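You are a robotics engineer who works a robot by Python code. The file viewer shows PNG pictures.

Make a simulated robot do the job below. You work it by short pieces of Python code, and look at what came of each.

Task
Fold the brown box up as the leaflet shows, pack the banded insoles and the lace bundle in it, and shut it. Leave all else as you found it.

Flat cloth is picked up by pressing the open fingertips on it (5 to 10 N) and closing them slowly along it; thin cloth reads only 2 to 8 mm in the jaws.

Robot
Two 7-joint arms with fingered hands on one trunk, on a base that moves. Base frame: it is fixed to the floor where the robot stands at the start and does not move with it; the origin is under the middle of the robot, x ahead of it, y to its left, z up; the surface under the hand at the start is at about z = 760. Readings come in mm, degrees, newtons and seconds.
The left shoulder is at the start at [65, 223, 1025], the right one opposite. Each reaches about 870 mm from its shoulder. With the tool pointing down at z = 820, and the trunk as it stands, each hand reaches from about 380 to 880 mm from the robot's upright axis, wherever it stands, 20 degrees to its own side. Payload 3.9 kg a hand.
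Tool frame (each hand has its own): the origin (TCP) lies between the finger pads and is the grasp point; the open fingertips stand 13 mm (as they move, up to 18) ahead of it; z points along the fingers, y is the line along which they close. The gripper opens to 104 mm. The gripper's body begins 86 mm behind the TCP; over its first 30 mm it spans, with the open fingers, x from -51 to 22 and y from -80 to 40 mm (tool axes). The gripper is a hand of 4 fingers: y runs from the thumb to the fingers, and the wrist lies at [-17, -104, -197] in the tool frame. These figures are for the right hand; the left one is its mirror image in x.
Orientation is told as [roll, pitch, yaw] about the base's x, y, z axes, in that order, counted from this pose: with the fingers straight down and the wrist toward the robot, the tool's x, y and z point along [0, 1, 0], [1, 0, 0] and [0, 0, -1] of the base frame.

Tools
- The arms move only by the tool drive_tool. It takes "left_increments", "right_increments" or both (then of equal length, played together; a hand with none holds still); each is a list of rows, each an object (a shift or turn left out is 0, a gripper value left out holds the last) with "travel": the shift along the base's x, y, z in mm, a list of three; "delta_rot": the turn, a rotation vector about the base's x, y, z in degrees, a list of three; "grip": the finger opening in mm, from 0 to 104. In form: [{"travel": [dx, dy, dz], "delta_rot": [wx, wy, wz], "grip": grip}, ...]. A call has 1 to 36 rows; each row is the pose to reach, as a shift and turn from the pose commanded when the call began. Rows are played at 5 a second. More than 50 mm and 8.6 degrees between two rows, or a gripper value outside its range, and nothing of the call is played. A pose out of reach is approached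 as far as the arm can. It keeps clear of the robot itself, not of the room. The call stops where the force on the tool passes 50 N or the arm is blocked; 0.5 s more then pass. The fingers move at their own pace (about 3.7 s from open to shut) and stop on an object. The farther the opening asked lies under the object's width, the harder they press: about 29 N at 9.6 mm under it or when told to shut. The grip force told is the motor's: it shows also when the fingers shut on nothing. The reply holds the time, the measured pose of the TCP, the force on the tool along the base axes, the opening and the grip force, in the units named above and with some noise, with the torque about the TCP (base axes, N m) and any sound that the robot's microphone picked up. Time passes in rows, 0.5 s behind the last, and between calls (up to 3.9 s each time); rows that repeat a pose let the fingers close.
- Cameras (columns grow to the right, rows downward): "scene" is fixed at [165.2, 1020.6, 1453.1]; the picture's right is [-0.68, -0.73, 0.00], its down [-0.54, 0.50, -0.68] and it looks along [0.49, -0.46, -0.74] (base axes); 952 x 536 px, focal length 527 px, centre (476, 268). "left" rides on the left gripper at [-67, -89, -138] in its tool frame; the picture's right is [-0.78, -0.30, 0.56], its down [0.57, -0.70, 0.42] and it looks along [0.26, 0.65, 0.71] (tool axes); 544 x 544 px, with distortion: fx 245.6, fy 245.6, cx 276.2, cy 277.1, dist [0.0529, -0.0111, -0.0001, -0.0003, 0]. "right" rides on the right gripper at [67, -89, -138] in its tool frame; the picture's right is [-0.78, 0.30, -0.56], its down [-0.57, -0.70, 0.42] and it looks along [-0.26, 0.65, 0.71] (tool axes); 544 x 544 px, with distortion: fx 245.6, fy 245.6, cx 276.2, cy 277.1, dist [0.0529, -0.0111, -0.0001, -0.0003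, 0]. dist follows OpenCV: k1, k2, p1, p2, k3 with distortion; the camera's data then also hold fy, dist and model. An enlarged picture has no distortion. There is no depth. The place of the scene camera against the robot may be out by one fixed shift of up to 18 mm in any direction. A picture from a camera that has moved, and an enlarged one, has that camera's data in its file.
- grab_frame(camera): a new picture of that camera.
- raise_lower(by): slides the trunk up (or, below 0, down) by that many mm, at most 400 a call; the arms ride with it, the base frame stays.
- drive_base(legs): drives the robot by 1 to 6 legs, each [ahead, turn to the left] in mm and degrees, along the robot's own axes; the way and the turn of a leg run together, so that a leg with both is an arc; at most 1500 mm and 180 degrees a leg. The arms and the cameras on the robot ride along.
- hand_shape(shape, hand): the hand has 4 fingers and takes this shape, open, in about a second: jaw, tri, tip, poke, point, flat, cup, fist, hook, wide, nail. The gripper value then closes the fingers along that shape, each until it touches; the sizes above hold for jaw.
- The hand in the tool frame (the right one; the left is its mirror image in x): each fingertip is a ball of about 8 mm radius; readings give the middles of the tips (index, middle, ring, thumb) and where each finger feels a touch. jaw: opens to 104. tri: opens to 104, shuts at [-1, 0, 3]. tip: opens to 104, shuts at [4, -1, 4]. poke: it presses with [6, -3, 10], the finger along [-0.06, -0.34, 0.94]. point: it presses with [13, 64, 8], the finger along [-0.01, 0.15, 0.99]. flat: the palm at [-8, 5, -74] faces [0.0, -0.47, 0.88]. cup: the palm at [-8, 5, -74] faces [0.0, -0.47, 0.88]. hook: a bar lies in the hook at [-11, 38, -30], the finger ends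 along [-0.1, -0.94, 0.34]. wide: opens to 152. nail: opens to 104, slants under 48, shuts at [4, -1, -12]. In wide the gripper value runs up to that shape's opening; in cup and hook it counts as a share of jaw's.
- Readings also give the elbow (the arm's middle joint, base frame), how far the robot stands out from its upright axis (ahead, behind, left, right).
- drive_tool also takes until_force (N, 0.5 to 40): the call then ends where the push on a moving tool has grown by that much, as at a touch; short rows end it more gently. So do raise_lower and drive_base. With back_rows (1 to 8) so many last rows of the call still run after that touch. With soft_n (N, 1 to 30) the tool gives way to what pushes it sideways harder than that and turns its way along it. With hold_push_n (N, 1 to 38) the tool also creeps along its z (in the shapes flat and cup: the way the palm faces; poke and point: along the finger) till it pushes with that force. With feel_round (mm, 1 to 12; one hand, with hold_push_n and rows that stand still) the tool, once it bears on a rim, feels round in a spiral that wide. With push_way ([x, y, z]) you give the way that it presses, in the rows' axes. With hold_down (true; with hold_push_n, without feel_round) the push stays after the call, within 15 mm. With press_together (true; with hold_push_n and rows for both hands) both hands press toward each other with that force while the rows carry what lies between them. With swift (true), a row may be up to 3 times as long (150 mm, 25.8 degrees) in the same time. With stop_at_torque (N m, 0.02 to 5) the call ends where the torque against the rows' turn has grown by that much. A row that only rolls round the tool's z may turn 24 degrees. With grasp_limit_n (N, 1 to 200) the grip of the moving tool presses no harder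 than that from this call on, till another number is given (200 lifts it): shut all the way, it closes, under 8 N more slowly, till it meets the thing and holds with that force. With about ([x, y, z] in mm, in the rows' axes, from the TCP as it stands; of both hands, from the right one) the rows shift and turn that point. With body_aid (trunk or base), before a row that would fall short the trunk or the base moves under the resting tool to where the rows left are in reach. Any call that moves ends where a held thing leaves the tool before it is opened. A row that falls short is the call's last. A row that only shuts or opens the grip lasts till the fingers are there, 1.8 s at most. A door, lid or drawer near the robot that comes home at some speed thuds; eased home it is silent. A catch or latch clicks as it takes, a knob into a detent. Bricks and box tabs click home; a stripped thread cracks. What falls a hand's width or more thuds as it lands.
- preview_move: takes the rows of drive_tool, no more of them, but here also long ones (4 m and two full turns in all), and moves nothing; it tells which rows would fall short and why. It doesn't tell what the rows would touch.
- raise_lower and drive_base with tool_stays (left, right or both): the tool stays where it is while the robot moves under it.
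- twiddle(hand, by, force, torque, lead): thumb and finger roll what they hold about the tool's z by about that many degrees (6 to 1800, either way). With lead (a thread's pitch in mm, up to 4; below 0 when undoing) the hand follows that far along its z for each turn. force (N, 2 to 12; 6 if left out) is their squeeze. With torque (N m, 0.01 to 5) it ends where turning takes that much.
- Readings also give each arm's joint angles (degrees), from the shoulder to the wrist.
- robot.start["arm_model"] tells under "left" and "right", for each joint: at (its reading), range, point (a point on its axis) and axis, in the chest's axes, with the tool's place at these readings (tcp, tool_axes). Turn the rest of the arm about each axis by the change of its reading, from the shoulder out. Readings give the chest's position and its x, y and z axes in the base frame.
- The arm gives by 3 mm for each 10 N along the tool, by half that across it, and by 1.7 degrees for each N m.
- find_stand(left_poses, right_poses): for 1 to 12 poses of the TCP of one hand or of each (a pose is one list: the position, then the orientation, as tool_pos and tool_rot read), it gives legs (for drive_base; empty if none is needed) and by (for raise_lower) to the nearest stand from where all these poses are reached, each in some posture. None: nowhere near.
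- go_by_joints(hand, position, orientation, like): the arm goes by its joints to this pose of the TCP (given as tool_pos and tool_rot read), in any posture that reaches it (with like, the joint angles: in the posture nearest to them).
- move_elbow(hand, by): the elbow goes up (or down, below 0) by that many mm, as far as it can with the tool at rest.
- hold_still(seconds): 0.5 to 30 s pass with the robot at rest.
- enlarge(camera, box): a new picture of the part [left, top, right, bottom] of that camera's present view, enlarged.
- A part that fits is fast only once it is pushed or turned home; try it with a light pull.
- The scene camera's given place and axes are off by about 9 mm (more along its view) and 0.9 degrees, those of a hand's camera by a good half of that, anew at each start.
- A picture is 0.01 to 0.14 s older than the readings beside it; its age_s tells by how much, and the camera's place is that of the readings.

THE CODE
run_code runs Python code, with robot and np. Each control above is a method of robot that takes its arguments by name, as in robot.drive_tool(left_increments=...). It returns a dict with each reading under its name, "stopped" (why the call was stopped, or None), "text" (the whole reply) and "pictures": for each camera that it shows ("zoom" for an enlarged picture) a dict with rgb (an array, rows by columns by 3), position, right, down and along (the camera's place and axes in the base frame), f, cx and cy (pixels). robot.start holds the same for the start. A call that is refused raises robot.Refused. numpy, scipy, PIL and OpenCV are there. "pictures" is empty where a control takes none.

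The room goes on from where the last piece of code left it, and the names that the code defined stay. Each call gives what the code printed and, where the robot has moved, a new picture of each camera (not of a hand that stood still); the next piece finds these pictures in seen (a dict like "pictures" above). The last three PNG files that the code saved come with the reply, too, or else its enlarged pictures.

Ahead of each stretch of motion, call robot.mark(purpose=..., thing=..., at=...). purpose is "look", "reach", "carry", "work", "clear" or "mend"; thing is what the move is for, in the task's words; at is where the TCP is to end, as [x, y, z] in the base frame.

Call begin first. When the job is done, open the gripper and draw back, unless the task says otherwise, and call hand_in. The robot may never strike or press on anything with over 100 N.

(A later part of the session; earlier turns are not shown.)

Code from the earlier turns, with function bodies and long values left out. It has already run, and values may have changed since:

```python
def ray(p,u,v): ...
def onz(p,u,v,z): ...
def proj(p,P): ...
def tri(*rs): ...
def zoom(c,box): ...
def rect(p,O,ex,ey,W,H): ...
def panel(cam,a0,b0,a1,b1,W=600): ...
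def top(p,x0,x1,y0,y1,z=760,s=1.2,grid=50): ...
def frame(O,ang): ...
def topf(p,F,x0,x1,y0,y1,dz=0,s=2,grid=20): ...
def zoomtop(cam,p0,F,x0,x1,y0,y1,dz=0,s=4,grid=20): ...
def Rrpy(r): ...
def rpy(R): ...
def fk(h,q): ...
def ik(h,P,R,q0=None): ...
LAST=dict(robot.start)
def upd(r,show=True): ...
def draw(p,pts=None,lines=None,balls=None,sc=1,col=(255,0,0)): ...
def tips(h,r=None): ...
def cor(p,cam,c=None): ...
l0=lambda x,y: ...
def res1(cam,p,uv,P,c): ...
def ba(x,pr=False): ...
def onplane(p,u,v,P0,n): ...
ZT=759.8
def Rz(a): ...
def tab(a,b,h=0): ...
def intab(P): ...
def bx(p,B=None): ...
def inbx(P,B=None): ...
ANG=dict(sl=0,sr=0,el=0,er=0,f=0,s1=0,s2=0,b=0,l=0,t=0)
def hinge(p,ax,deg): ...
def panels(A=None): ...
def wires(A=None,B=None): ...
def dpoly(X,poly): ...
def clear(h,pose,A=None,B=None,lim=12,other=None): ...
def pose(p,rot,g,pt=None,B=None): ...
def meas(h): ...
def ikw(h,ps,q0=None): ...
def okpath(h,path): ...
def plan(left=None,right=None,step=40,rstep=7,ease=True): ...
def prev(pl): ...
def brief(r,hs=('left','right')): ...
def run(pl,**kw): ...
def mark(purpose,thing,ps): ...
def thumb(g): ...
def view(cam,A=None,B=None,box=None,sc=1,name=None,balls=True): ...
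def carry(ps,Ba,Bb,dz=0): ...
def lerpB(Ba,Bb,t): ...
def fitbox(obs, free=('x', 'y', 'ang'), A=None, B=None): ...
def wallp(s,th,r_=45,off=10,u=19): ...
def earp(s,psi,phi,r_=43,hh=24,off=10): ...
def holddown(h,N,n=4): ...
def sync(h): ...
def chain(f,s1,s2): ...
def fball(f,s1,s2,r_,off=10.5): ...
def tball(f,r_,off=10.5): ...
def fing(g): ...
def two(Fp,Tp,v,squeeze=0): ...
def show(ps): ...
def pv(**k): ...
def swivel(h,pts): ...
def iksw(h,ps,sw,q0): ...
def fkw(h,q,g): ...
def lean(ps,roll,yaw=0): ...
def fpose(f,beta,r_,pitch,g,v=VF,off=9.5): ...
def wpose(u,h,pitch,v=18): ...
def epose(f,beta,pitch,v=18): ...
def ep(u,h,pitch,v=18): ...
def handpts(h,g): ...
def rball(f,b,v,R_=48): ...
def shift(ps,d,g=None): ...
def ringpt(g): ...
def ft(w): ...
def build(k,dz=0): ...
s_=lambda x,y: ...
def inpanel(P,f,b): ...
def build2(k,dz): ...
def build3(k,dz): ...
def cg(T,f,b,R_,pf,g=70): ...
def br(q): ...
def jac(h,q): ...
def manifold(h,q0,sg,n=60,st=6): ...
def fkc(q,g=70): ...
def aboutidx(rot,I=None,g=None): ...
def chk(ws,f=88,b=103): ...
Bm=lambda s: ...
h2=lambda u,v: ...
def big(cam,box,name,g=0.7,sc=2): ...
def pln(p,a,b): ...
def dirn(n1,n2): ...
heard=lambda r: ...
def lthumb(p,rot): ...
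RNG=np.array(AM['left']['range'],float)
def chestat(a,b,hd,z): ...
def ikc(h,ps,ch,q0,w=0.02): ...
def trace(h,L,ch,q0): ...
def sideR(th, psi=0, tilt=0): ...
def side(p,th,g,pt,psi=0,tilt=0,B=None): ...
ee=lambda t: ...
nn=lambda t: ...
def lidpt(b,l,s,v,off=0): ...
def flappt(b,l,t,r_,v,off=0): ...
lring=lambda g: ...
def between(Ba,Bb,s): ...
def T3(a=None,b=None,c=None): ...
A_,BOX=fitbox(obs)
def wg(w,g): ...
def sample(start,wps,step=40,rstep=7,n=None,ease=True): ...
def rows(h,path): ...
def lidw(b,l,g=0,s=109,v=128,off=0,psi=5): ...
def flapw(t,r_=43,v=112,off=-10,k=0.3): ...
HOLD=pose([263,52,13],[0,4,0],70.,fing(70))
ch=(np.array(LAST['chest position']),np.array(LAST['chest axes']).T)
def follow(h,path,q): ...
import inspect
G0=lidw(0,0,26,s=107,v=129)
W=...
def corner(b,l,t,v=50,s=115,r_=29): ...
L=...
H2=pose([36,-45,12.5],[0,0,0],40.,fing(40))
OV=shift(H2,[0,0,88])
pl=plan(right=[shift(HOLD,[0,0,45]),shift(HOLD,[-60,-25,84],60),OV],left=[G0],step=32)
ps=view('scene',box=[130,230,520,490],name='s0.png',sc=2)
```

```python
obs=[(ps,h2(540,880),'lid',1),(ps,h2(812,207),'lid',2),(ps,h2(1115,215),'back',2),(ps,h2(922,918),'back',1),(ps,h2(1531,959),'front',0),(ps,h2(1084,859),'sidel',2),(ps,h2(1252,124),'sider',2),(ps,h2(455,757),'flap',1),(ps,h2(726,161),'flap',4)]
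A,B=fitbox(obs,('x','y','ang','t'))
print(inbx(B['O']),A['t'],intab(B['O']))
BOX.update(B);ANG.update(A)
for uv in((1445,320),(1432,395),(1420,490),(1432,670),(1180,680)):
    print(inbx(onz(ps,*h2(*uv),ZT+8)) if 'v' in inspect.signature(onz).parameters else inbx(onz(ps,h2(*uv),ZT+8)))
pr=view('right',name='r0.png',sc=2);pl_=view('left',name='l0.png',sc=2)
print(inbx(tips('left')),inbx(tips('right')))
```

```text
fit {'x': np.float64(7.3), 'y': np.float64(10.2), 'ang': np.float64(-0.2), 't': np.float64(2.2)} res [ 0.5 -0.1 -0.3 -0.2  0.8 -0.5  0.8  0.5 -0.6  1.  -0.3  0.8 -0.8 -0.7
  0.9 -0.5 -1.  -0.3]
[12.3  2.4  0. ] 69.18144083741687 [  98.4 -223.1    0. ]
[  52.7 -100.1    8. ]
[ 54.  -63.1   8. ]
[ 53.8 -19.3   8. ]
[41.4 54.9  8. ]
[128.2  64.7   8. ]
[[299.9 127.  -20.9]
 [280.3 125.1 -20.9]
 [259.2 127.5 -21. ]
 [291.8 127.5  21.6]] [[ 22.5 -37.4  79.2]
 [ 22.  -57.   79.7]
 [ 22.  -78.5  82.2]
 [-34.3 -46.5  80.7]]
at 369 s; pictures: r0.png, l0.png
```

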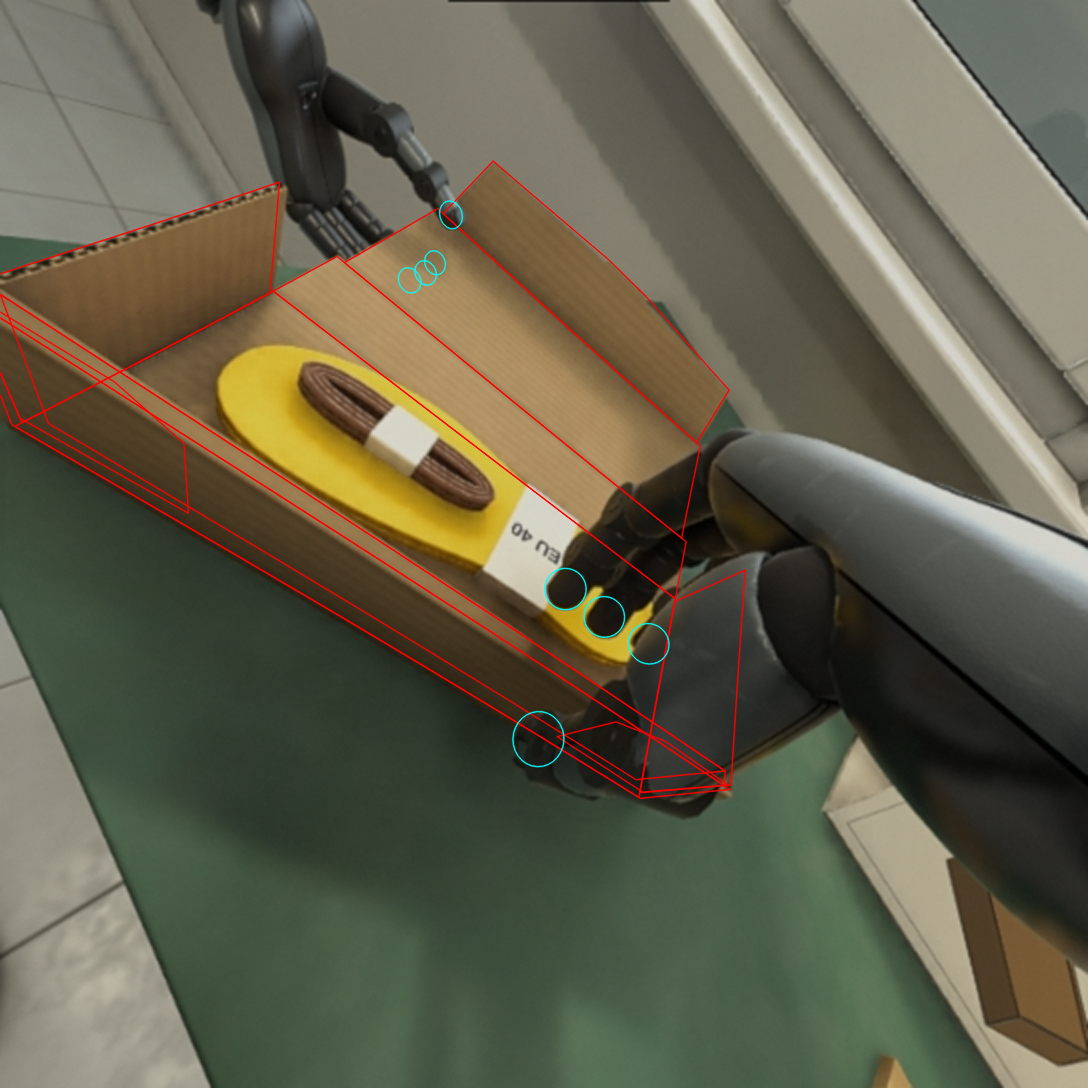

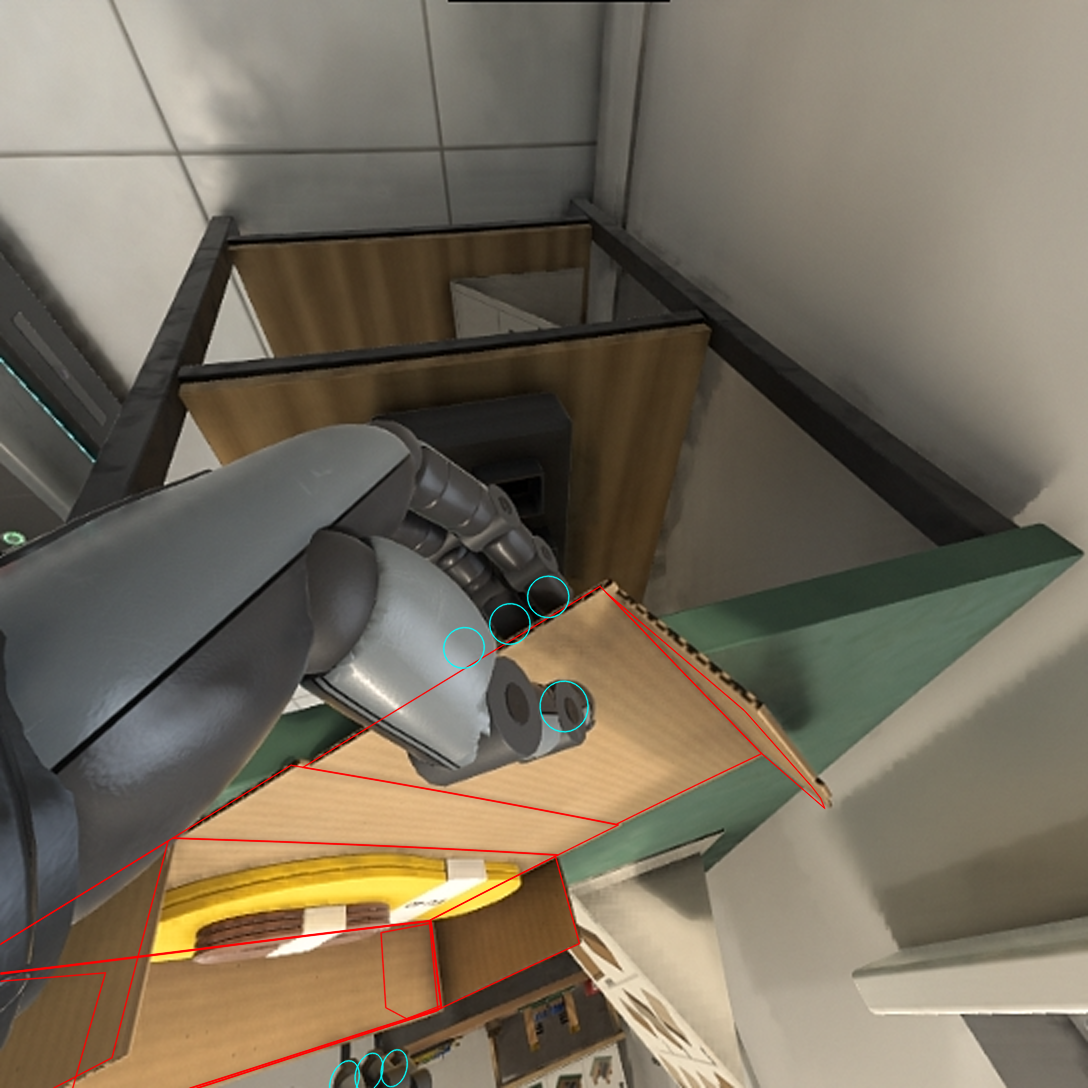

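```python
H2=pose([36,-45,13.5],[0,0.5,0],40.,fing(40))
G0=lidw(0,0,16,s=107,v=129)
sync('left');sync('right')
mark('reach','brown box (hold the tray)',H2)
r=run(plan(right=[shift(H2,[-1,0,48]),H2],left=[shift(G0,[0,0,-1.5])],step=20))
mark('work','brown box (hold the tray)',H2)
r=holddown('right',28,n=6)
sync('left')
G=lidw(0,0,0,s=107,v=129)
mark('reach','brown box (lid edge)',G)
r=run({'left':[(G[0],G[1],10.),G,G]},grasp_limit_n=200)
ps=view('scene',box=[130,230,520,490],name='s0.png',sc=2);
```

```text
t 371.0 stopped: None {"left joints allow a turn about the tool's z of": [130.0, -50.0], "right joints allow a turn about the tool's z of": [80.0, -210.0]}
  left box [303.9 132.   -1.1] rot [ 161.9   89.8 -103.2] F(box) [-1.1  0.   0.3] gap 17.3 gf 0.1 err [ 1.2 -0.5 -0.9]
    tips [[312.7, 129.9, -14.4], [293.7, 128.2, -15.9], [272.6, 128.9, -18.1], [305.2, 130.5, 12.2]] q [ 22.  31. -17.  81.  75. -55. 128.]
  right box [  7.2 -45.4  17.2] rot [0.1 0.2 0.1] F(box) [ 0.4 -0.6 -1. ] gap 38.3 gf 0.1 err [-0.8 -0.4 -0.2]
    tips [[35.3, -36.2, 12.8], [34.9, -55.8, 13.3], [34.8, -77.3, 15.8], [-21.5, -45.2, 14.3]] q [ 23.  59. -49. 124.  32. -57.  38.]
t 372.7 stopped: None {'left_mean force': [0.07, -0.19, 0.33], 'right_mean force': [0.14, -2.74, 20.02], 'right_still pressing with': 28, 'right_touch': [[13.0, 26.0, 14.0], [-11.4, 25.0, 13.2], None, None], "right joints allow a turn about the tool's z of": [100.0, -210.0]}
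  left box [301.2 133.3   1.6] rot [-163.1   89.8  -68.3] F(box) [-0.   0.1 -0.2] gap 17.3 gf 0.0 err [-1.5  0.8  1.8]
    tips [[309.4, 129.9, -13.7], [290.7, 129.0, -15.5], [269.9, 130.3, -15.4], [302.0, 130.6, 17.7]] q [ 22.  31. -17.  81.  75. -55. 128.]
  right box [ 11.6 -45.8  14.6] rot [-0.  -2.1  0.2] F(box) [-4.1 -4.1 27.8] gap 39.1 gf 0.1 err [0. 0. 0.]
    tips [[36.8, -37.2, 11.3], [38.5, -57.1, 12.1], [39.2, -77.7, 14.4], [-17.5, -45.5, 11.3]] q [ 21.  58. -49. 123.  30. -54.  38.]
t 374.7 stopped: None {'left_mean force': [1.4, -0.31, 0.14], 'left_touch': [[-6.6, 1.1, 4.7], [11.6, 1.1, 3.1], [29.4, 1.4, -0.3], [-0.5, -2.1, 1.8]], 'right_mean force': [-2.03, -6.73, 27.98], 'right_still pressing with': 28, 'right_touch': [[13.8, 28.2, 12.6], [-10.0, 27.3, 13.0], None, None], "left joints allow a turn about the tool's z of": [130.0, -50.0]}
  left box [301.3 131.3   1.7] rot [-128.    89.7  -33.2] F(box) [ 0.4 -1.5 -0.2] gap 0.0 gf 28.7 err [-1.4 -1.2  0.4]
    tips [[308.2, 127.6, -4.2], [291.2, 127.6, -5.2], [271.6, 128.9, -4.0], [301.6, 130.1, 8.5]] q [ 22.  31. -18.  80.  75. -55. 128.]
  right box [ 11.1 -45.8  14.6] rot [-0.4 -2.1  0.2] F(box) [-5.1 -1.8 27.6] gap 39.8 gf 0.0 err [-0.4 -0.   0. ]
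    tips [[38.5, -36.9, 10.9], [40.3, -56.5, 11.4], [38.8, -77.7, 14.6], [-18.1, -45.4, 10.6]] q [ 21.  58. -49. 124.  29. -54.  38.]
at 375 s; pictures: scene, right, left, s0.png
```

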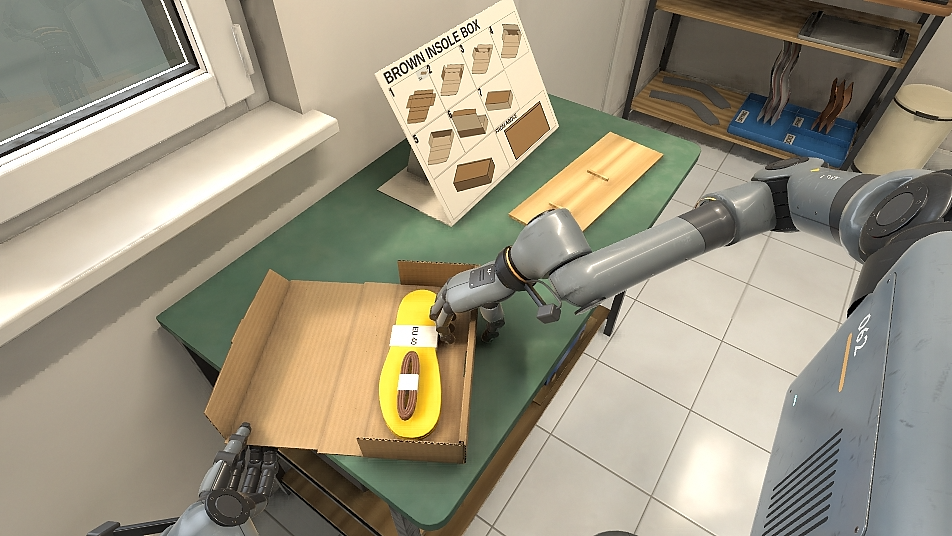

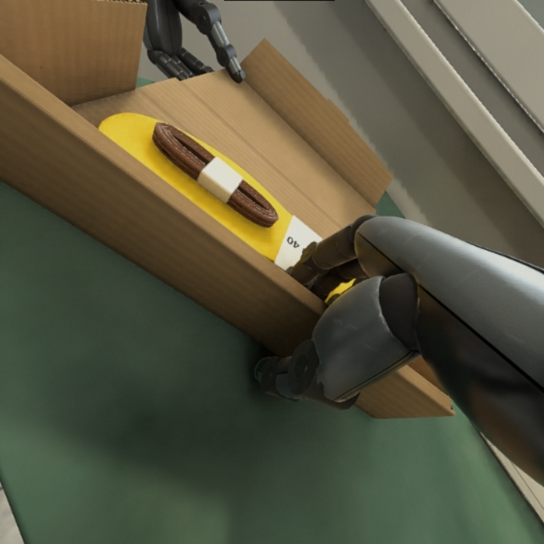

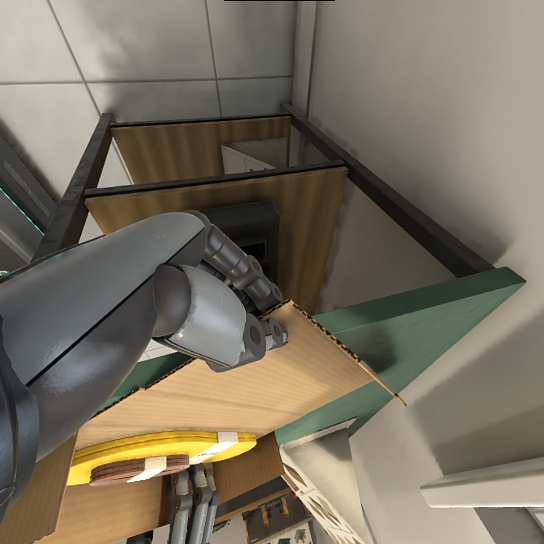

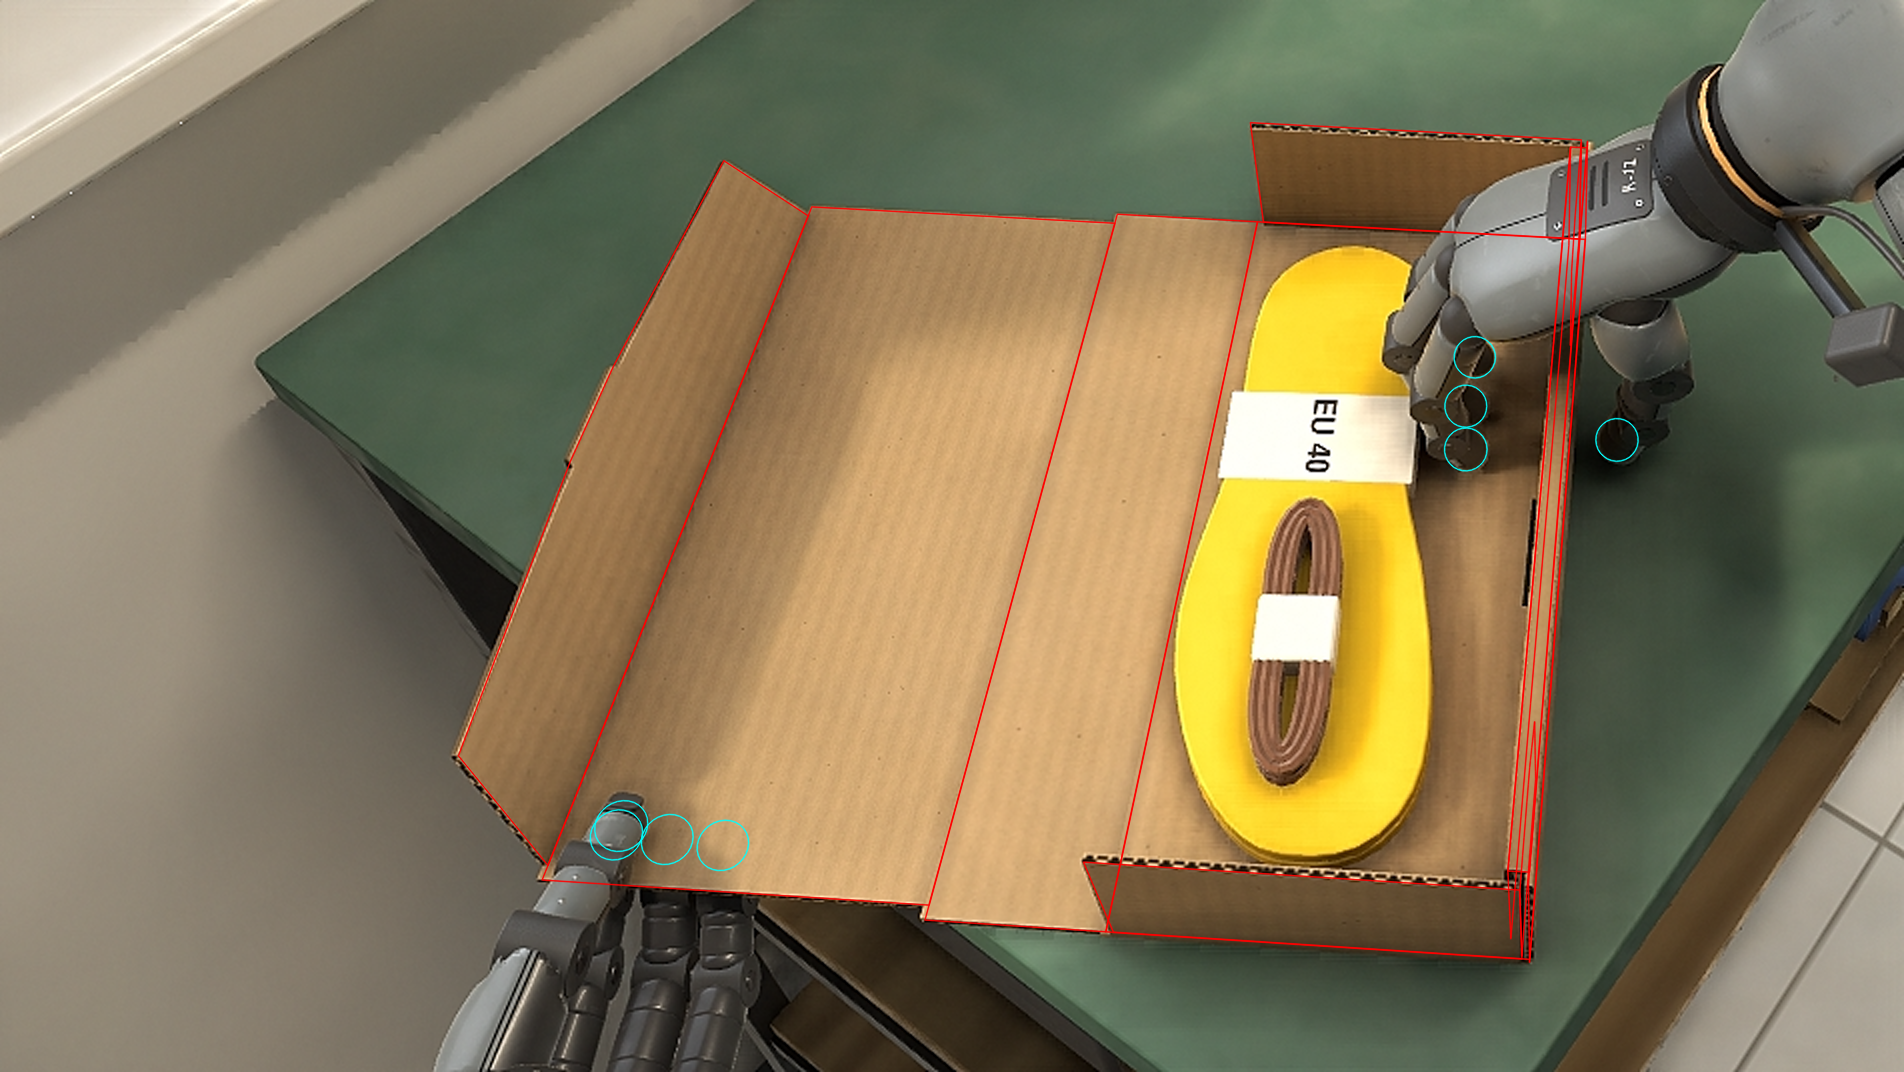

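```python
sync('left')
LWp=lambda b,l,g=0,v=128,off=0:lidw(b,l,g,s=105.5,v=v,off=off)
W=[LWp(b,b/20) for b in(15,30,45,60,75,88)]
print(pv(left=W))
mark('work','brown box (fold the back wall up)',W[-1])
r=run(plan(left=W,step=20,rstep=7))
A={'b':88,'l':4.4}
ps=view('scene',A,box=[200,200,590,480],name='s0.png',sc=2);pr=view('right',A,name='r0.png',sc=2);pl_=view('left',A,name='l0.png',sc=2)
```

```text
17/1 every row is in reach
t 378.6 stopped: None {'left_touch': [[-6.3, 0.4, 3.2], [10.3, 2.1, 2.6], [30.4, 1.5, -0.1], [0.6, -2.1, 1.8]], 'right_still pressing with': 28, 'right_touch': [[14.3, 30.5, 13.5], [-10.6, 24.4, 12.4], None, None], "left joints allow a turn about the tool's z of": [360.0, -130.0]}
  left box [136.8 132.2 165.2] rot [-94.9  -2.6   0. ] F(box) [ 1.4  1.5 -1.7] gap 0.0 gf 29.1 err [ 2.2  0.7 -0.2]
    tips [[142.5, 129.9, 172.7], [144.2, 128.5, 155.4], [145.2, 130.2, 135.6], [130.0, 131.0, 165.2]] q [-14.  17. -24. 119.  -3.  -4. 104.]
  right box [ 11.6 -44.8  15.3] rot [-0.2 -2.3  0.4] F(box) [-2.  -2.4 25.9] gap 41.4 gf 0.1 err [0.  0.9 0.7]
    tips [[42.0, -36.1, 12.4], [38.8, -55.6, 12.3], [39.4, -76.6, 15.3], [-17.6, -44.6, 11.2]] q [ 21.  58. -49. 124.  29. -54.  38.]
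at 379 s; pictures: scene, left, s0.png, r0.png, l0.png
```

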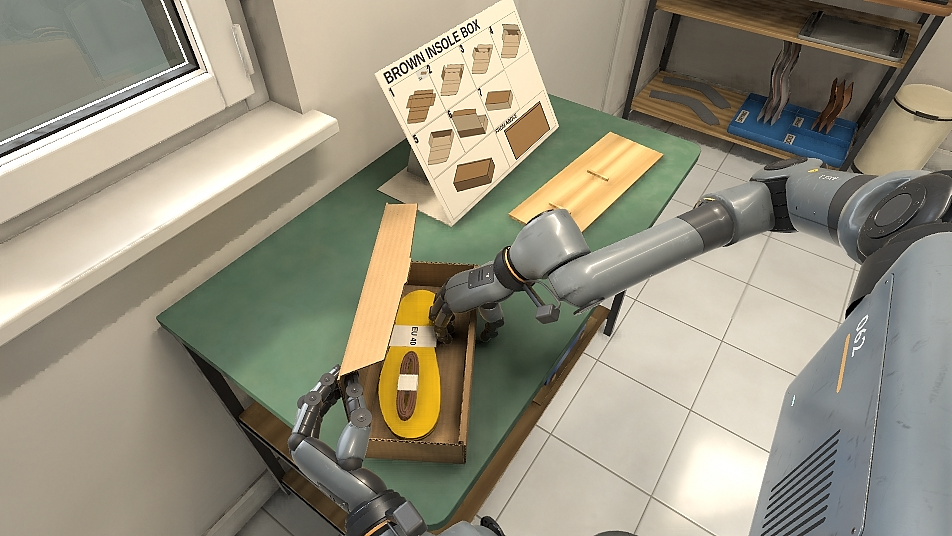

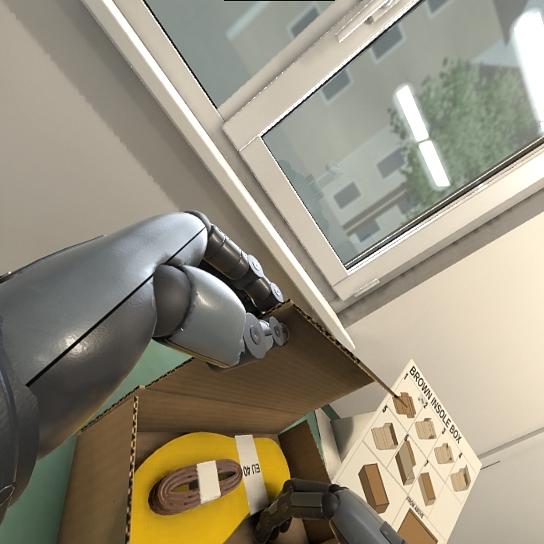

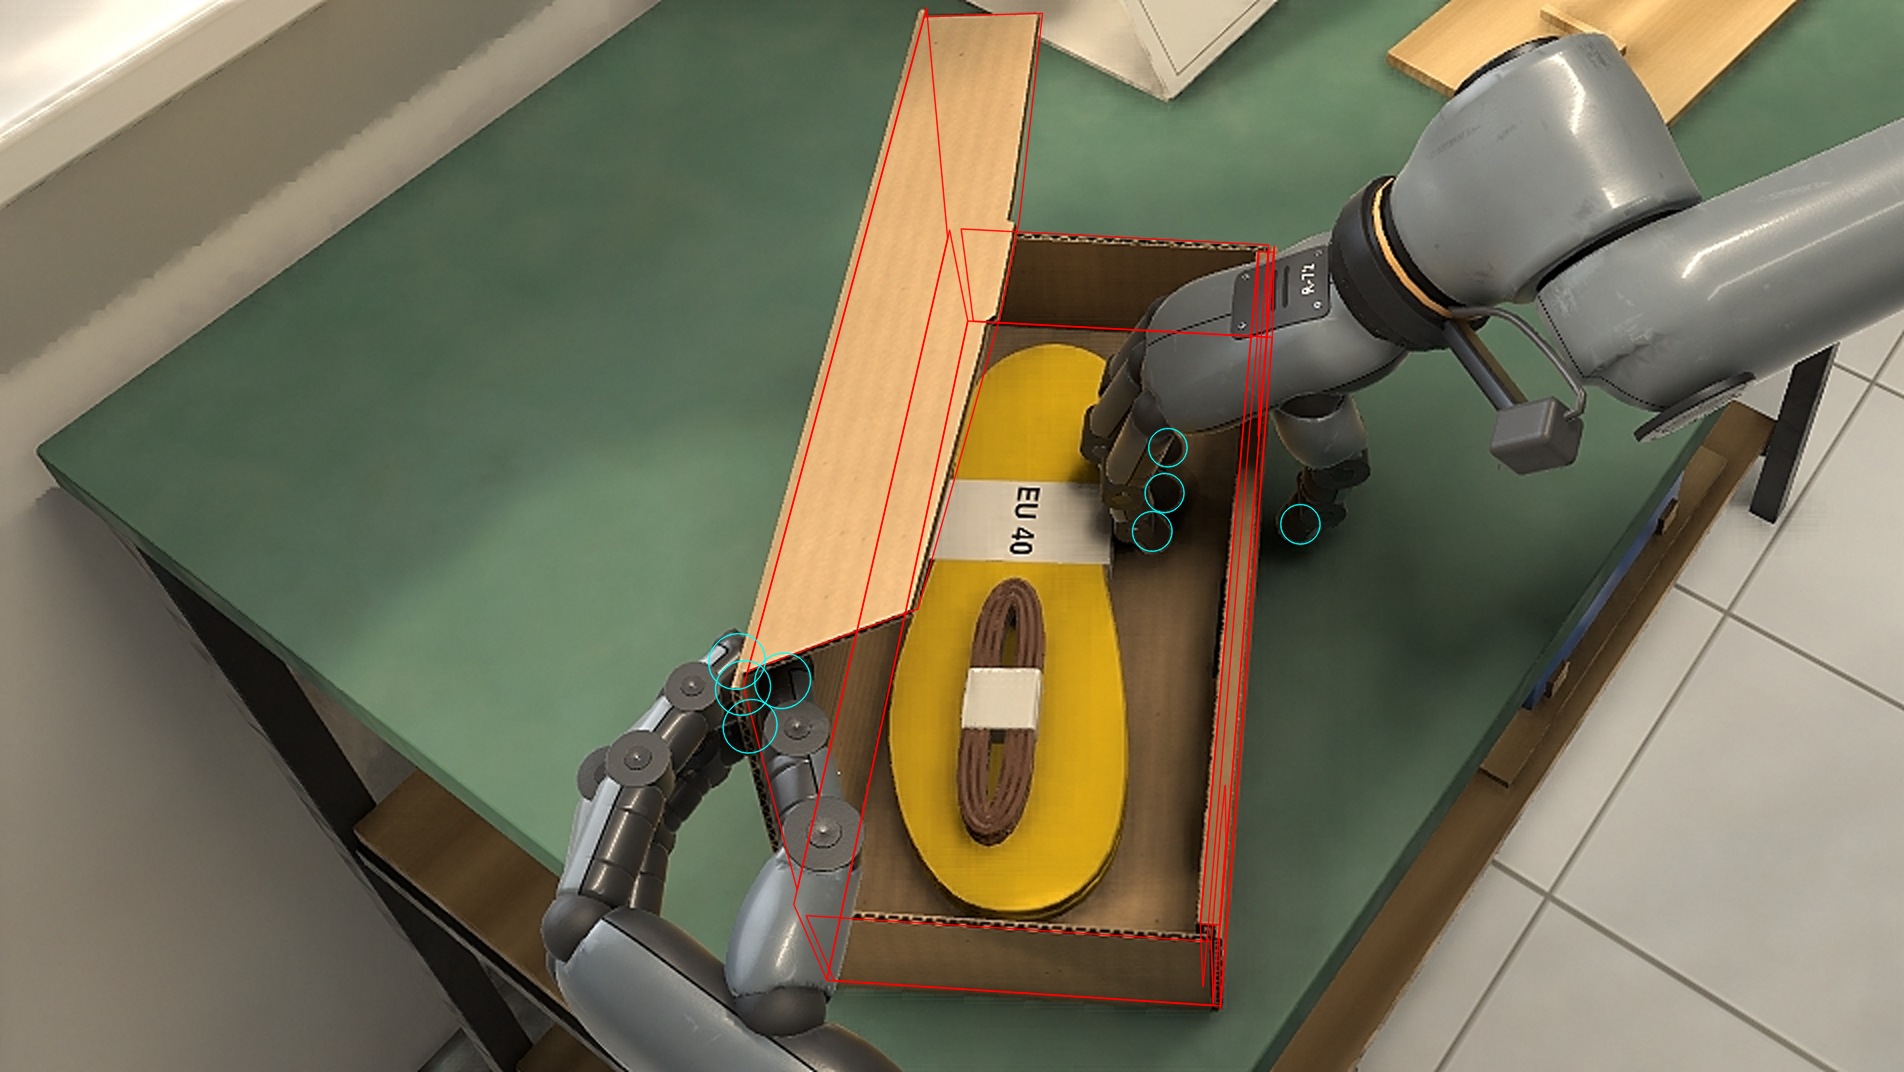

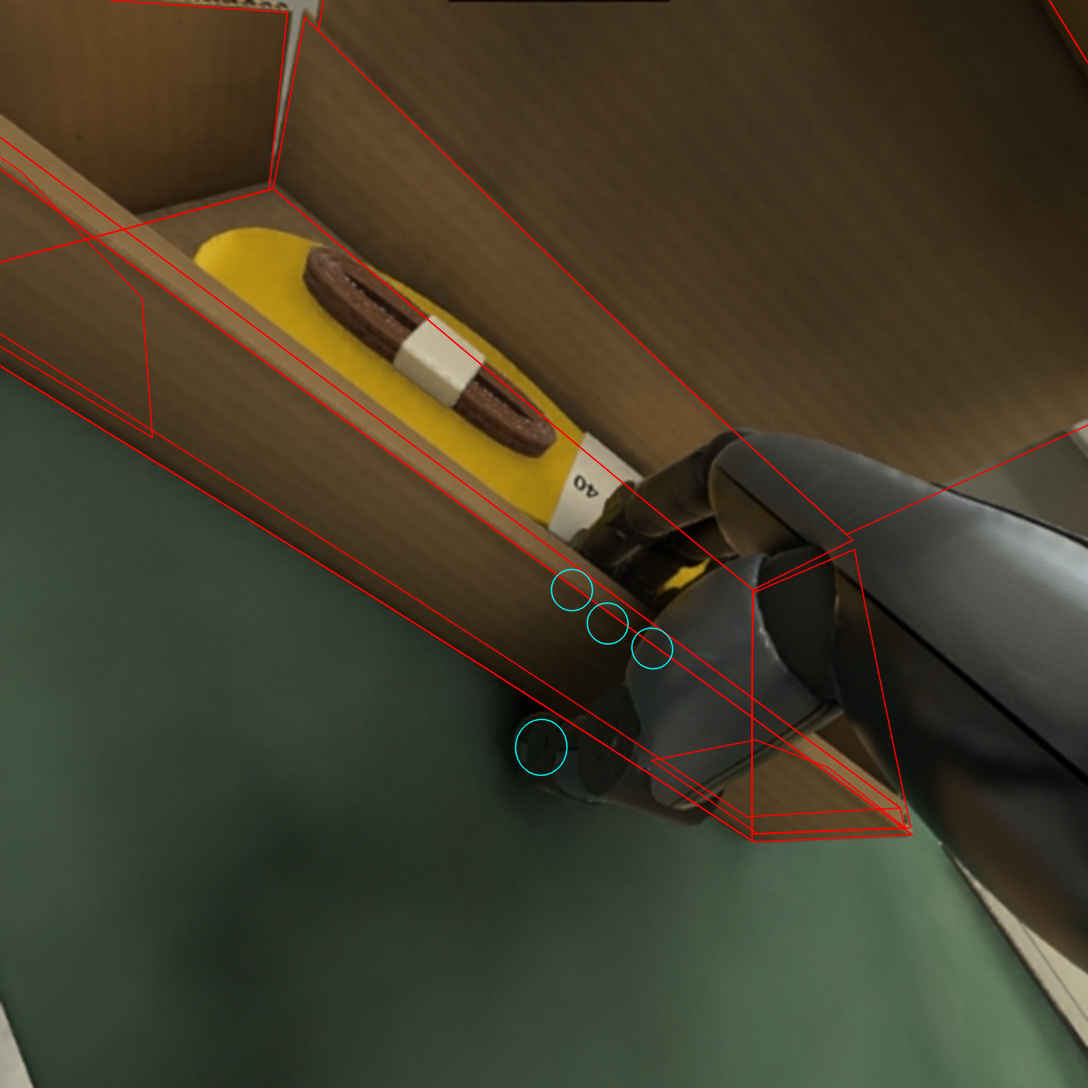

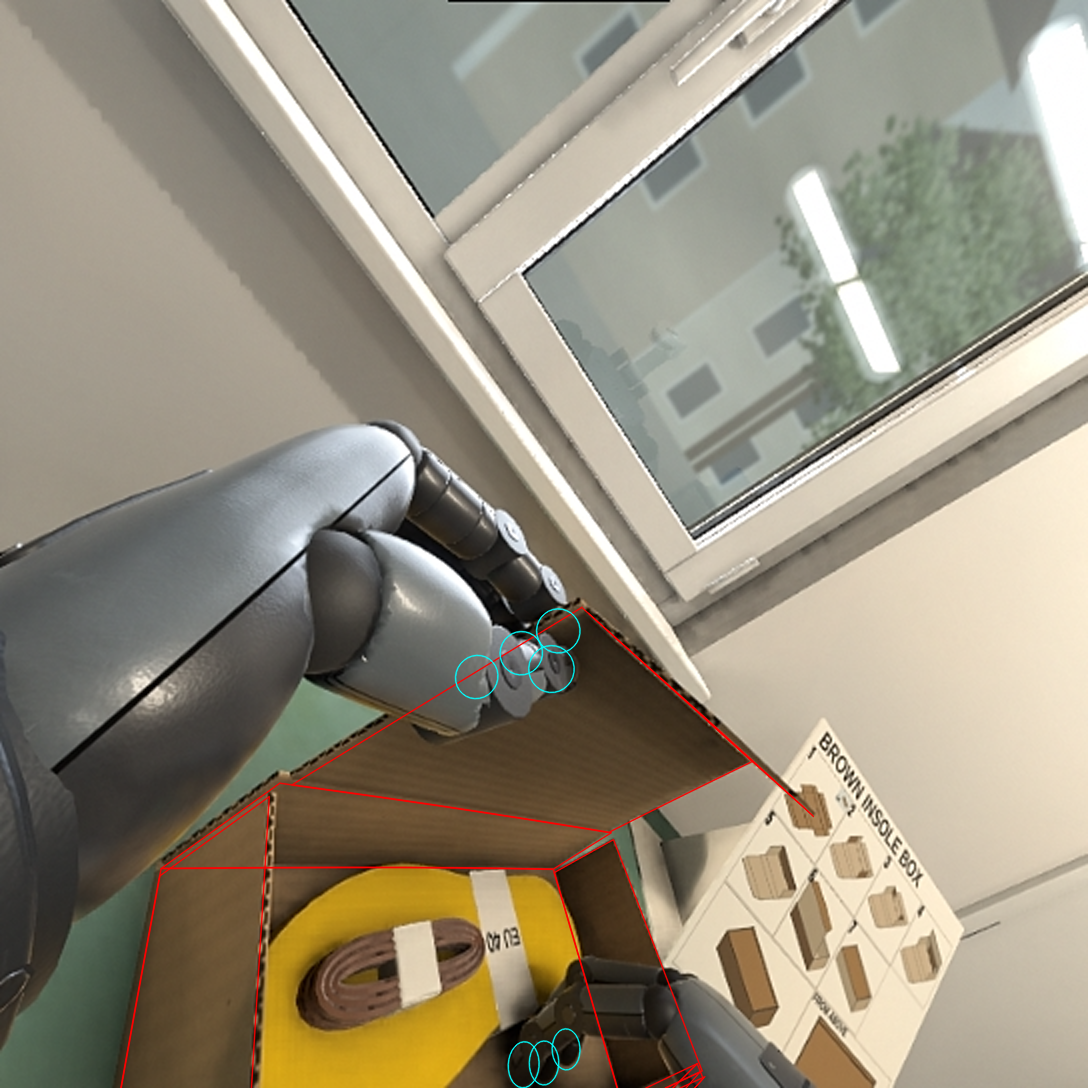

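```python
ANG.update(b=88,l=4,t=67)
def stop(yaw=-107,pitch=-4,roll=0,g=90.,v=25,u=148.5,h=52):
    return pose([u,v,h],[roll,pitch,yaw],g,lring(g))
for kw in(dict(),dict(roll=10),dict(roll=-10),dict(pitch=-10,roll=10)):
    S=stop(**kw);print(kw,inbx(S[0]+S[1]@thumb(90)),clear('left',S,{'b':90,'l':55},other=corner(90,55,67,v=60)))
    trace('left',[('l55',LWp(90,55)),('o',LWp(90,55,30,v=175)),('m',pose([130,200,130],[10,-60,-90],80)),('s',S)],ch,LAST['left_joint angles'])
print(RNG)
R1=pose([36,-45,60],[0,-5,0],40.,fing(40));R2=pose([24,-40,86],[0,-16,0],40.,fing(40));R3=pose([-25,-10,125],[0,-22,0],44.,fing(44));R4=pose([-20,25,175],[0,-18,0],48.,fing(48))
for l in(15,20,25,35,45,55):
    print(l,[clear('right',p,{'b':91,'l':l},lim=20,other=LWp(91,l)) for p in(R1,R2,R3,R4)])
trace('right',[('1',R1),('2',R2),('3',R3),('4',R4),('c',corner(90,55,67,v=60))],ch,LAST['right_joint angles'])
```

```text
{} [146.7 136.5  42.7] ['back-thumb -1', 'lid-index1 -7', 'HAND-palm 41']
   l55 [-16.  15. -27. 100. -13.  46.  66.] err 0.0 elbow [-386.  134.   89.] wrist [-55.  65.  16.]
   o [-20.  20. -25. 103. -12.  49.  68.] err 0.0 elbow [-411.  157.  101.] wrist [-79. 105.  16.]
   m [-12.  42. -16. 108. -31.  36.  62.] err 0.0 elbow [-363.  262.  147.] wrist [-25. 196. 138.]
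   s [ 45.  45. -48.  81. -86.  58. 128.] err 0.0 elbow [-117.  247.  239.] wrist [153.  37. 237.]
{'roll': 10} [147.4 135.9  36.8] ['back-thumb1 -5', 'lid-middle1 -7', 'HAND-palm 29']
   l55 [-16.  15. -27. 100. -13.  46.  66.] err 0.0 elbow [-386.  134.   89.] wrist [-55.  65.  16.]
   o [-20.  20. -25. 103. -12.  49.  68.] err 0.0 elbow [-411.  157.  101.] wrist [-79. 105.  16.]
   m [-12.  42. -16. 108. -31.  36.  62.] err 0.0 elbow [-363.  262.  147.] wrist [-25. 196. 138.]
   s [  38.   44.  -41.   89. -100.   55.  129.] err 0.0 elbow [-139.  250.  216.] wrist [121.  28. 231.]
{'roll': -10} [147.  136.9  48.7] ['back-middle 0', 'lid-middle -9']
   l55 [-16.  15. -27. 100. -13.  46.  66.] err 0.0 elbow [-386.  134.   89.] wrist [-55.  65.  16.]
   o [-20.  20. -25. 103. -12.  49.  68.] err 0.0 elbow [-411.  157.  101.] wrist [-79. 105.  16.]
   m [-12.  42. -16. 108. -31.  36.  62.] err 0.0 elbow [-363.  262.  147.] wrist [-25. 196. 138.]
   s [ 49.  43. -53.  72. -75.  64. 126.] err 0.0 elbow [-99. 234. 251.] wrist [187.  45. 237.]
{'pitch': -10, 'roll': 10} [146.8 133.8  25.8] ['back-thumb1 -7', 'lid-thumb1 -7', 'HAND-palm 33']
   l55 [-16.  15. -27. 100. -13.  46.  66.] err 0.0 elbow [-386.  134.   89.] wrist [-55.  65.  16.]
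   o [-20.  20. -25. 103. -12.  49.  68.] err 0.0 elbow [-411.  157.  101.] wrist [-79. 105.  16.]
   m [-12.  42. -16. 108. -31.  36.  62.] err 0.0 elbow [-363.  262.  147.] wrist [-25. 196. 138.]
   s [ 35.  46. -43.  88. -92.  48. 123.] err 0.0 elbow [-151.  258.  212.] wrist [116.  45. 212.]
[[ -66.  170.]
 [ -23.  147.]
 [-147.  147.]
 [   2.  144.]
 [-164.  164.]
 [-115.  115.]
 [-172.  172.]]
15 [['front-thumb 12', 'strip-thumb 12', 'inner-thumb 18'], [], [], []]
20 [['front-thumb 12', 'strip-thumb 12', 'inner-thumb 18'], ['flap-palm 20'], [], []]
25 [['front-thumb 12', 'strip-thumb 12', 'inner-thumb 18', 'flap-palm 7'], ['flap-palm 7'], [], []]
35 [['front-thumb 12', 'strip-thumb 12', 'inner-thumb 18', 'flap-palm -15'], ['flap-middle2 -11'], [], []]
45 [['front-thumb 12', 'strip-thumb 12', 'inner-thumb 18', 'lid-palm 1', 'flap-palm -13'], ['flap-index2 -9'], ['flap-middle 7'], []]
55 [['front-thumb 12', 'strip-thumb 12', 'inner-thumb 18', 'lid-ring2 -11', 'flap-ring2 -6'], ['lid-ring1 3', 'flap-index1 -10'], ['flap-index 13'], []]
   1 [ 20.  62. -44. 130.  31. -56.  40.] err 0.0 elbow [-191. -604.  235.] wrist [  33. -335.  248.]
   2 [  8.  63. -38. 135.  18. -46.  43.] err 0.0 elbow [-239. -615.  226.] wrist [  -8. -354.  242.]
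   3 [ 101.   92. -144.  141.  -37.  -35.  125.] err 1.3 elbow [-178. -621.  465.] wrist [ -79. -363.  259.]
   4 [ 111.   88. -144.  141.  -23.  -29.  122.] err 43.9 elbow [-161. -604.  490.] wrist [ -49. -340.  298.]
   c [ 114.   64. -134.  137.    9.  -40.  116.] err 0.0 elbow [ -76. -517.  518.] wrist [ -20. -244.  309.]
at 379 s; pictures: none, as the robot has not moved
```

```python
lidx=lambda g:np.array([-(7+5*g/104),g/2+7.5,3.5])
def stop(yaw=-84,pitch=-2,roll=0,g=90.,v=15,u=149,h=52):
    return pose([u,v,h],[roll,pitch,yaw],g,lidx(g))
for kw in(dict(),dict(roll=-10),dict(roll=-20),dict(pitch=-8,roll=-10),dict(pitch=-8,roll=-15)):
    S=stop(**kw);print(kw,inbx(S[0]+S[1]@thumb(90)),clear('left',S,{'b':90,'l':55},other=corner(90,55,67,v=60)))
    trace('left',[('s',S)],ch,[-12,42,-16,108,-31,36,62])
RX=[pose(p,[0,pi,0],g,fing(g)) for p,pi,g in(([37,-45,55],-2,40.),([26,-40,88],-3,40.),([12,-5,145],-3,44.),([20,45,200],-3,48.))]
for l in(10,15,20,25,35,45,55):
    print(l,[clear('right',p,{'b':91,'l':l},lim=20,other=LWp(91,l)) for p in RX])
trace('right',[(str(i),p) for i,p in enumerate(RX)]+[('c',corner(90,55,67,v=60)),('c',corner(90,55,108,v=60)),('c',corner(90,70,103,v=60))],ch,LAST['right_joint angles'])
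for v in(40,50,60): print(v,clear('right',corner(90,55,67,v=v),{'b':90,'l':55},other=LWp(90,55)))
print(clear('left',LWp(90,55),{'b':90,'l':55},lim=30),clear('left',LWp(90,55,30,v=175),{'b':90,'l':55},lim=30))
```

```text
{} [149.2 121.6  49.9] ['back-index 3', 'lid-index 3']
   s [  39.   38.  -36.   85. -112.   60.  157.] err 0.0 elbow [-125.  227.  208.] wrist [141.  15. 247.]
{'roll': -10} [149.3 121.5  47.9] ['back-index 4', 'lid-index 5']
   s [ 46.  43. -46.  77. -93.  56. 153.] err 0.0 elbow [-108.  236.  238.] wrist [169.  35. 239.]
{'roll': -20} [149.1 121.4  46. ] ['back-index 4', 'lid-index 6']
   s [ 50.  43. -54.  69. -76.  56. 147.] err 0.0 elbow [-97. 231. 250.] wrist [195.  54. 225.]
{'pitch': -8, 'roll': -10} [149.4 120.5  36.9] ['back-index 4', 'lid-index 4']
   s [ 42.  44. -46.  79. -88.  49. 147.] err 0.0 elbow [-123.  246.  230.] wrist [158.  50. 220.]
{'pitch': -8, 'roll': -15} [149.3 120.4  35.9] ['back-index 4', 'lid-index 5']
   s [ 45.  45. -51.  75. -78.  49. 143.] err 0.0 elbow [-116.  245.  239.] wrist [171.  59. 214.]
10 [['front-thumb 11', 'strip-thumb 11', 'inner-thumb 17'], [], [], []]
15 [['front-thumb 11', 'strip-thumb 11', 'inner-thumb 17'], ['flap-palm 13'], ['flap-middle1 20'], ['flap-middle 17']]
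20 [['front-thumb 11', 'strip-thumb 11', 'inner-thumb 17'], ['flap-palm -1'], ['flap-middle1 8'], ['flap-middle 12']]
25 [['front-thumb 11', 'strip-thumb 11', 'inner-thumb 17', 'flap-palm 9'], ['flap-palm -14'], ['flap-middle1 -1'], ['flap-middle 16']]
35 [['front-thumb 11', 'strip-thumb 11', 'inner-thumb 17', 'flap-palm -11'], ['flap-middle2 -11'], ['flap-index -8'], []]
45 [['front-thumb 11', 'strip-thumb 11', 'inner-thumb 17', 'lid-palm -2', 'flap-palm -11'], ['lid-ring2 7', 'flap-index2 -9'], ['flap-middle -3'], []]
55 [['front-thumb 11', 'strip-thumb 11', 'inner-thumb 17', 'lid-ring2 -9', 'flap-palm -5'], ['lid-ring1 -9', 'flap-ring1 -9'], ['lid-middle 12', 'flap-middle 10'], []]
   0 [ 23.  61. -45. 129.  34. -59.  39.] err 0.0 elbow [-180. -599.  236.] wrist [  43. -329.  250.]
   1 [ 23.  64. -42. 134.  37. -61.  41.] err 0.0 elbow [-185. -609.  250.] wrist [  28. -332.  281.]
   2 [ 14.  38. -26. 141.  31. -88.  27.] err 0.1 elbow [-200. -529.  147.] wrist [  -4. -311.  338.]
   3 [  21.   14.  -27.  141.   18. -109.   21.] err 0.0 elbow [-169. -413.  112.] wrist [ -25. -265.  393.]
   c [ 11.  17. -36. 135.   7. -86.  20.] err 0.0 elbow [-221. -432.   95.] wrist [ -20. -244.  309.]
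   c [-12.  20. -38. 135. -10. -40.  18.] err 0.0 elbow [-345. -450.   91.] wrist [ -72. -276.  215.]
   c [-24.  17. -36. 128. -16. -13.  16.] err 0.0 elbow [-408. -435.  102.] wrist [ -96. -291.  143.]
40 ['lid-index -0', 'flap-thumb 0']
50 ['lid-index -0', 'flap-thumb 0']
60 ['lid-index -0', 'flap-thumb 0', 'HAND-index 45']
['lid-ring -0', 'flap-index 10', 'table-wrist 17'] ['lid-middle 25']
at 379 s; pictures: none, as the robot has not moved
```

```python
print([(n,np.round(p).tolist(),r_) for p,r_,n in handpts('left',0) if n in('wrist','cam','camera','palm')][:30])
RX=[pose(p,[0,pi,0],g,fing(g)) for p,pi,g in(([37,-45,55],-1,40.),([27,-40,90],1,40.),([16,-5,148],7,44.),([26,40,200],10,48.))]
for l in(5,8,10,15,20,25,35,45,50):
    print(l,[clear('right',p,{'b':91,'l':l},lim=24,other=LWp(91,l)) for p in RX[1:]],clear('left',LWp(91,l),{'b':91,'l':l},lim=40)[-1:])
trace('right',[(str(i),p) for i,p in enumerate(RX)]+[('c',corner(90,50,67,v=50)),('c',corner(90,55,108,v=50)),('c',corner(90,70,103,v=50))],ch,LAST['right_joint angles'])
print(pv(right=RX+[corner(90,50,67)]))
```

```text
[('palm', [-12.0, 28.0, -82.0], np.float64(15.0)), ('palm', [-12.0, 12.0, -90.0], np.float64(15.6)), ('palm', [-12.0, -3.0, -98.0], np.float64(16.2)), ('palm', [-12.0, -19.0, -106.0], np.float64(16.799999999999997)), ('palm', [-12.0, -34.0, -114.0], np.float64(17.4)), ('palm', [-12.0, -50.0, -122.0], np.float64(18.0)), ('palm', [11.0, 28.0, -82.0], np.float64(15.0)), ('palm', [11.0, 12.0, -90.0], np.float64(15.6)), ('palm', [11.0, -3.0, -98.0], np.float64(16.2)), ('palm', [11.0, -19.0, -106.0], np.float64(16.799999999999997)), ('palm', [11.0, -34.0, -114.0], np.float64(17.4)), ('palm', [11.0, -50.0, -122.0], np.float64(18.0)), ('palm', [35.0, 28.0, -82.0], np.float64(15.0)), ('palm', [35.0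, 12.0, -90.0], np.float64(15.6)), ('palm', [35.0, -3.0, -98.0], np.float64(16.2)), ('palm', [35.0, -19.0, -106.0], np.float64(16.799999999999997)), ('palm', [35.0, -34.0, -114.0], np.float64(17.4)), ('palm', [35.0, -50.0, -122.0], np.float64(18.0)), ('wrist', [17.0, -65.0, -145.0], np.float64(42.0)), ('wrist', [17.0, -78.0, -162.0], np.float64(46.333333333333336)), ('wrist', [17.0, -91.0, -180.0], np.float64(50.666666666666664)), ('wrist', [17.0, -104.0, -197.0], np.float64(55.0)), ('cam', [-70.0, -98.0, -152.0], np.float64(24.0)), ('cam', [-57.0, -92.0, -155.0], np.float64(20.666666666666664)), ('cam', [-43.0, -86.0, -157.0], np.float64(17.333333333333332)), ('cam', [-30.0, -80.0, -160.0], np.float64(14.0))]
5 [[], [], []] ['flap-index 10']
8 [[], ['flap-middle2 24'], []] ['flap-index 10']
10 [['flap-palm 20'], ['flap-middle2 19'], ['flap-ring 21']] ['flap-index 10']
15 [['flap-palm 6'], ['flap-middle1 9'], ['flap-middle 11']] ['flap-index 10']
20 [['flap-palm -7'], ['flap-middle1 -2'], ['flap-middle 8']] ['flap-index 10']
25 [['flap-palm -12'], ['flap-ring1 -7'], ['flap-index 16']] ['flap-index 10']
35 [['lid-ring2 18', 'flap-middle2 -11'], ['flap-ring -8'], []] ['flap-index 10']
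45 [['lid-ring2 1', 'flap-ring2 -10'], ['lid-middle 19', 'flap-index -1'], []] ['table-wrist 29']
50 [['lid-index2 -6', 'flap-index2 -7'], ['lid-middle 13', 'flap-index 5'], []] ['table-wrist 22']
   0 [ 24.  61. -46. 129.  36. -60.  39.] err 0.0 elbow [-176. -598.  238.] wrist [  46. -327.  253.]
   1 [ 27.  64. -42. 133.  42. -66.  40.] err 0.0 elbow [-169. -603.  254.] wrist [  41. -324.  293.]
   2 [ 38.  62. -41. 138.  54. -81.  45.] err 0.0 elbow [-132. -590.  276.] wrist [  30. -290.  363.]
   3 [ 52.  57. -43. 137.  63. -91.  52.] err 0.0 elbow [ -81. -556.  302.] wrist [  23. -241.  421.]
   c [ 40.  55. -53. 137.  32. -74.  54.] err 0.0 elbow [-113. -561.  249.] wrist [   4. -241.  329.]
   c [  3.  48. -47. 133. -24. -38.  60.] err 0.0 elbow [-259. -566.  158.] wrist [ -67. -285.  215.]
   c [-20.  26. -35. 124. -43. -10.  53.] err 0.0 elbow [-381. -481.  109.] wrist [ -91. -299.  143.]
12/1 every row is in reach
at 379 s; pictures: scene
```

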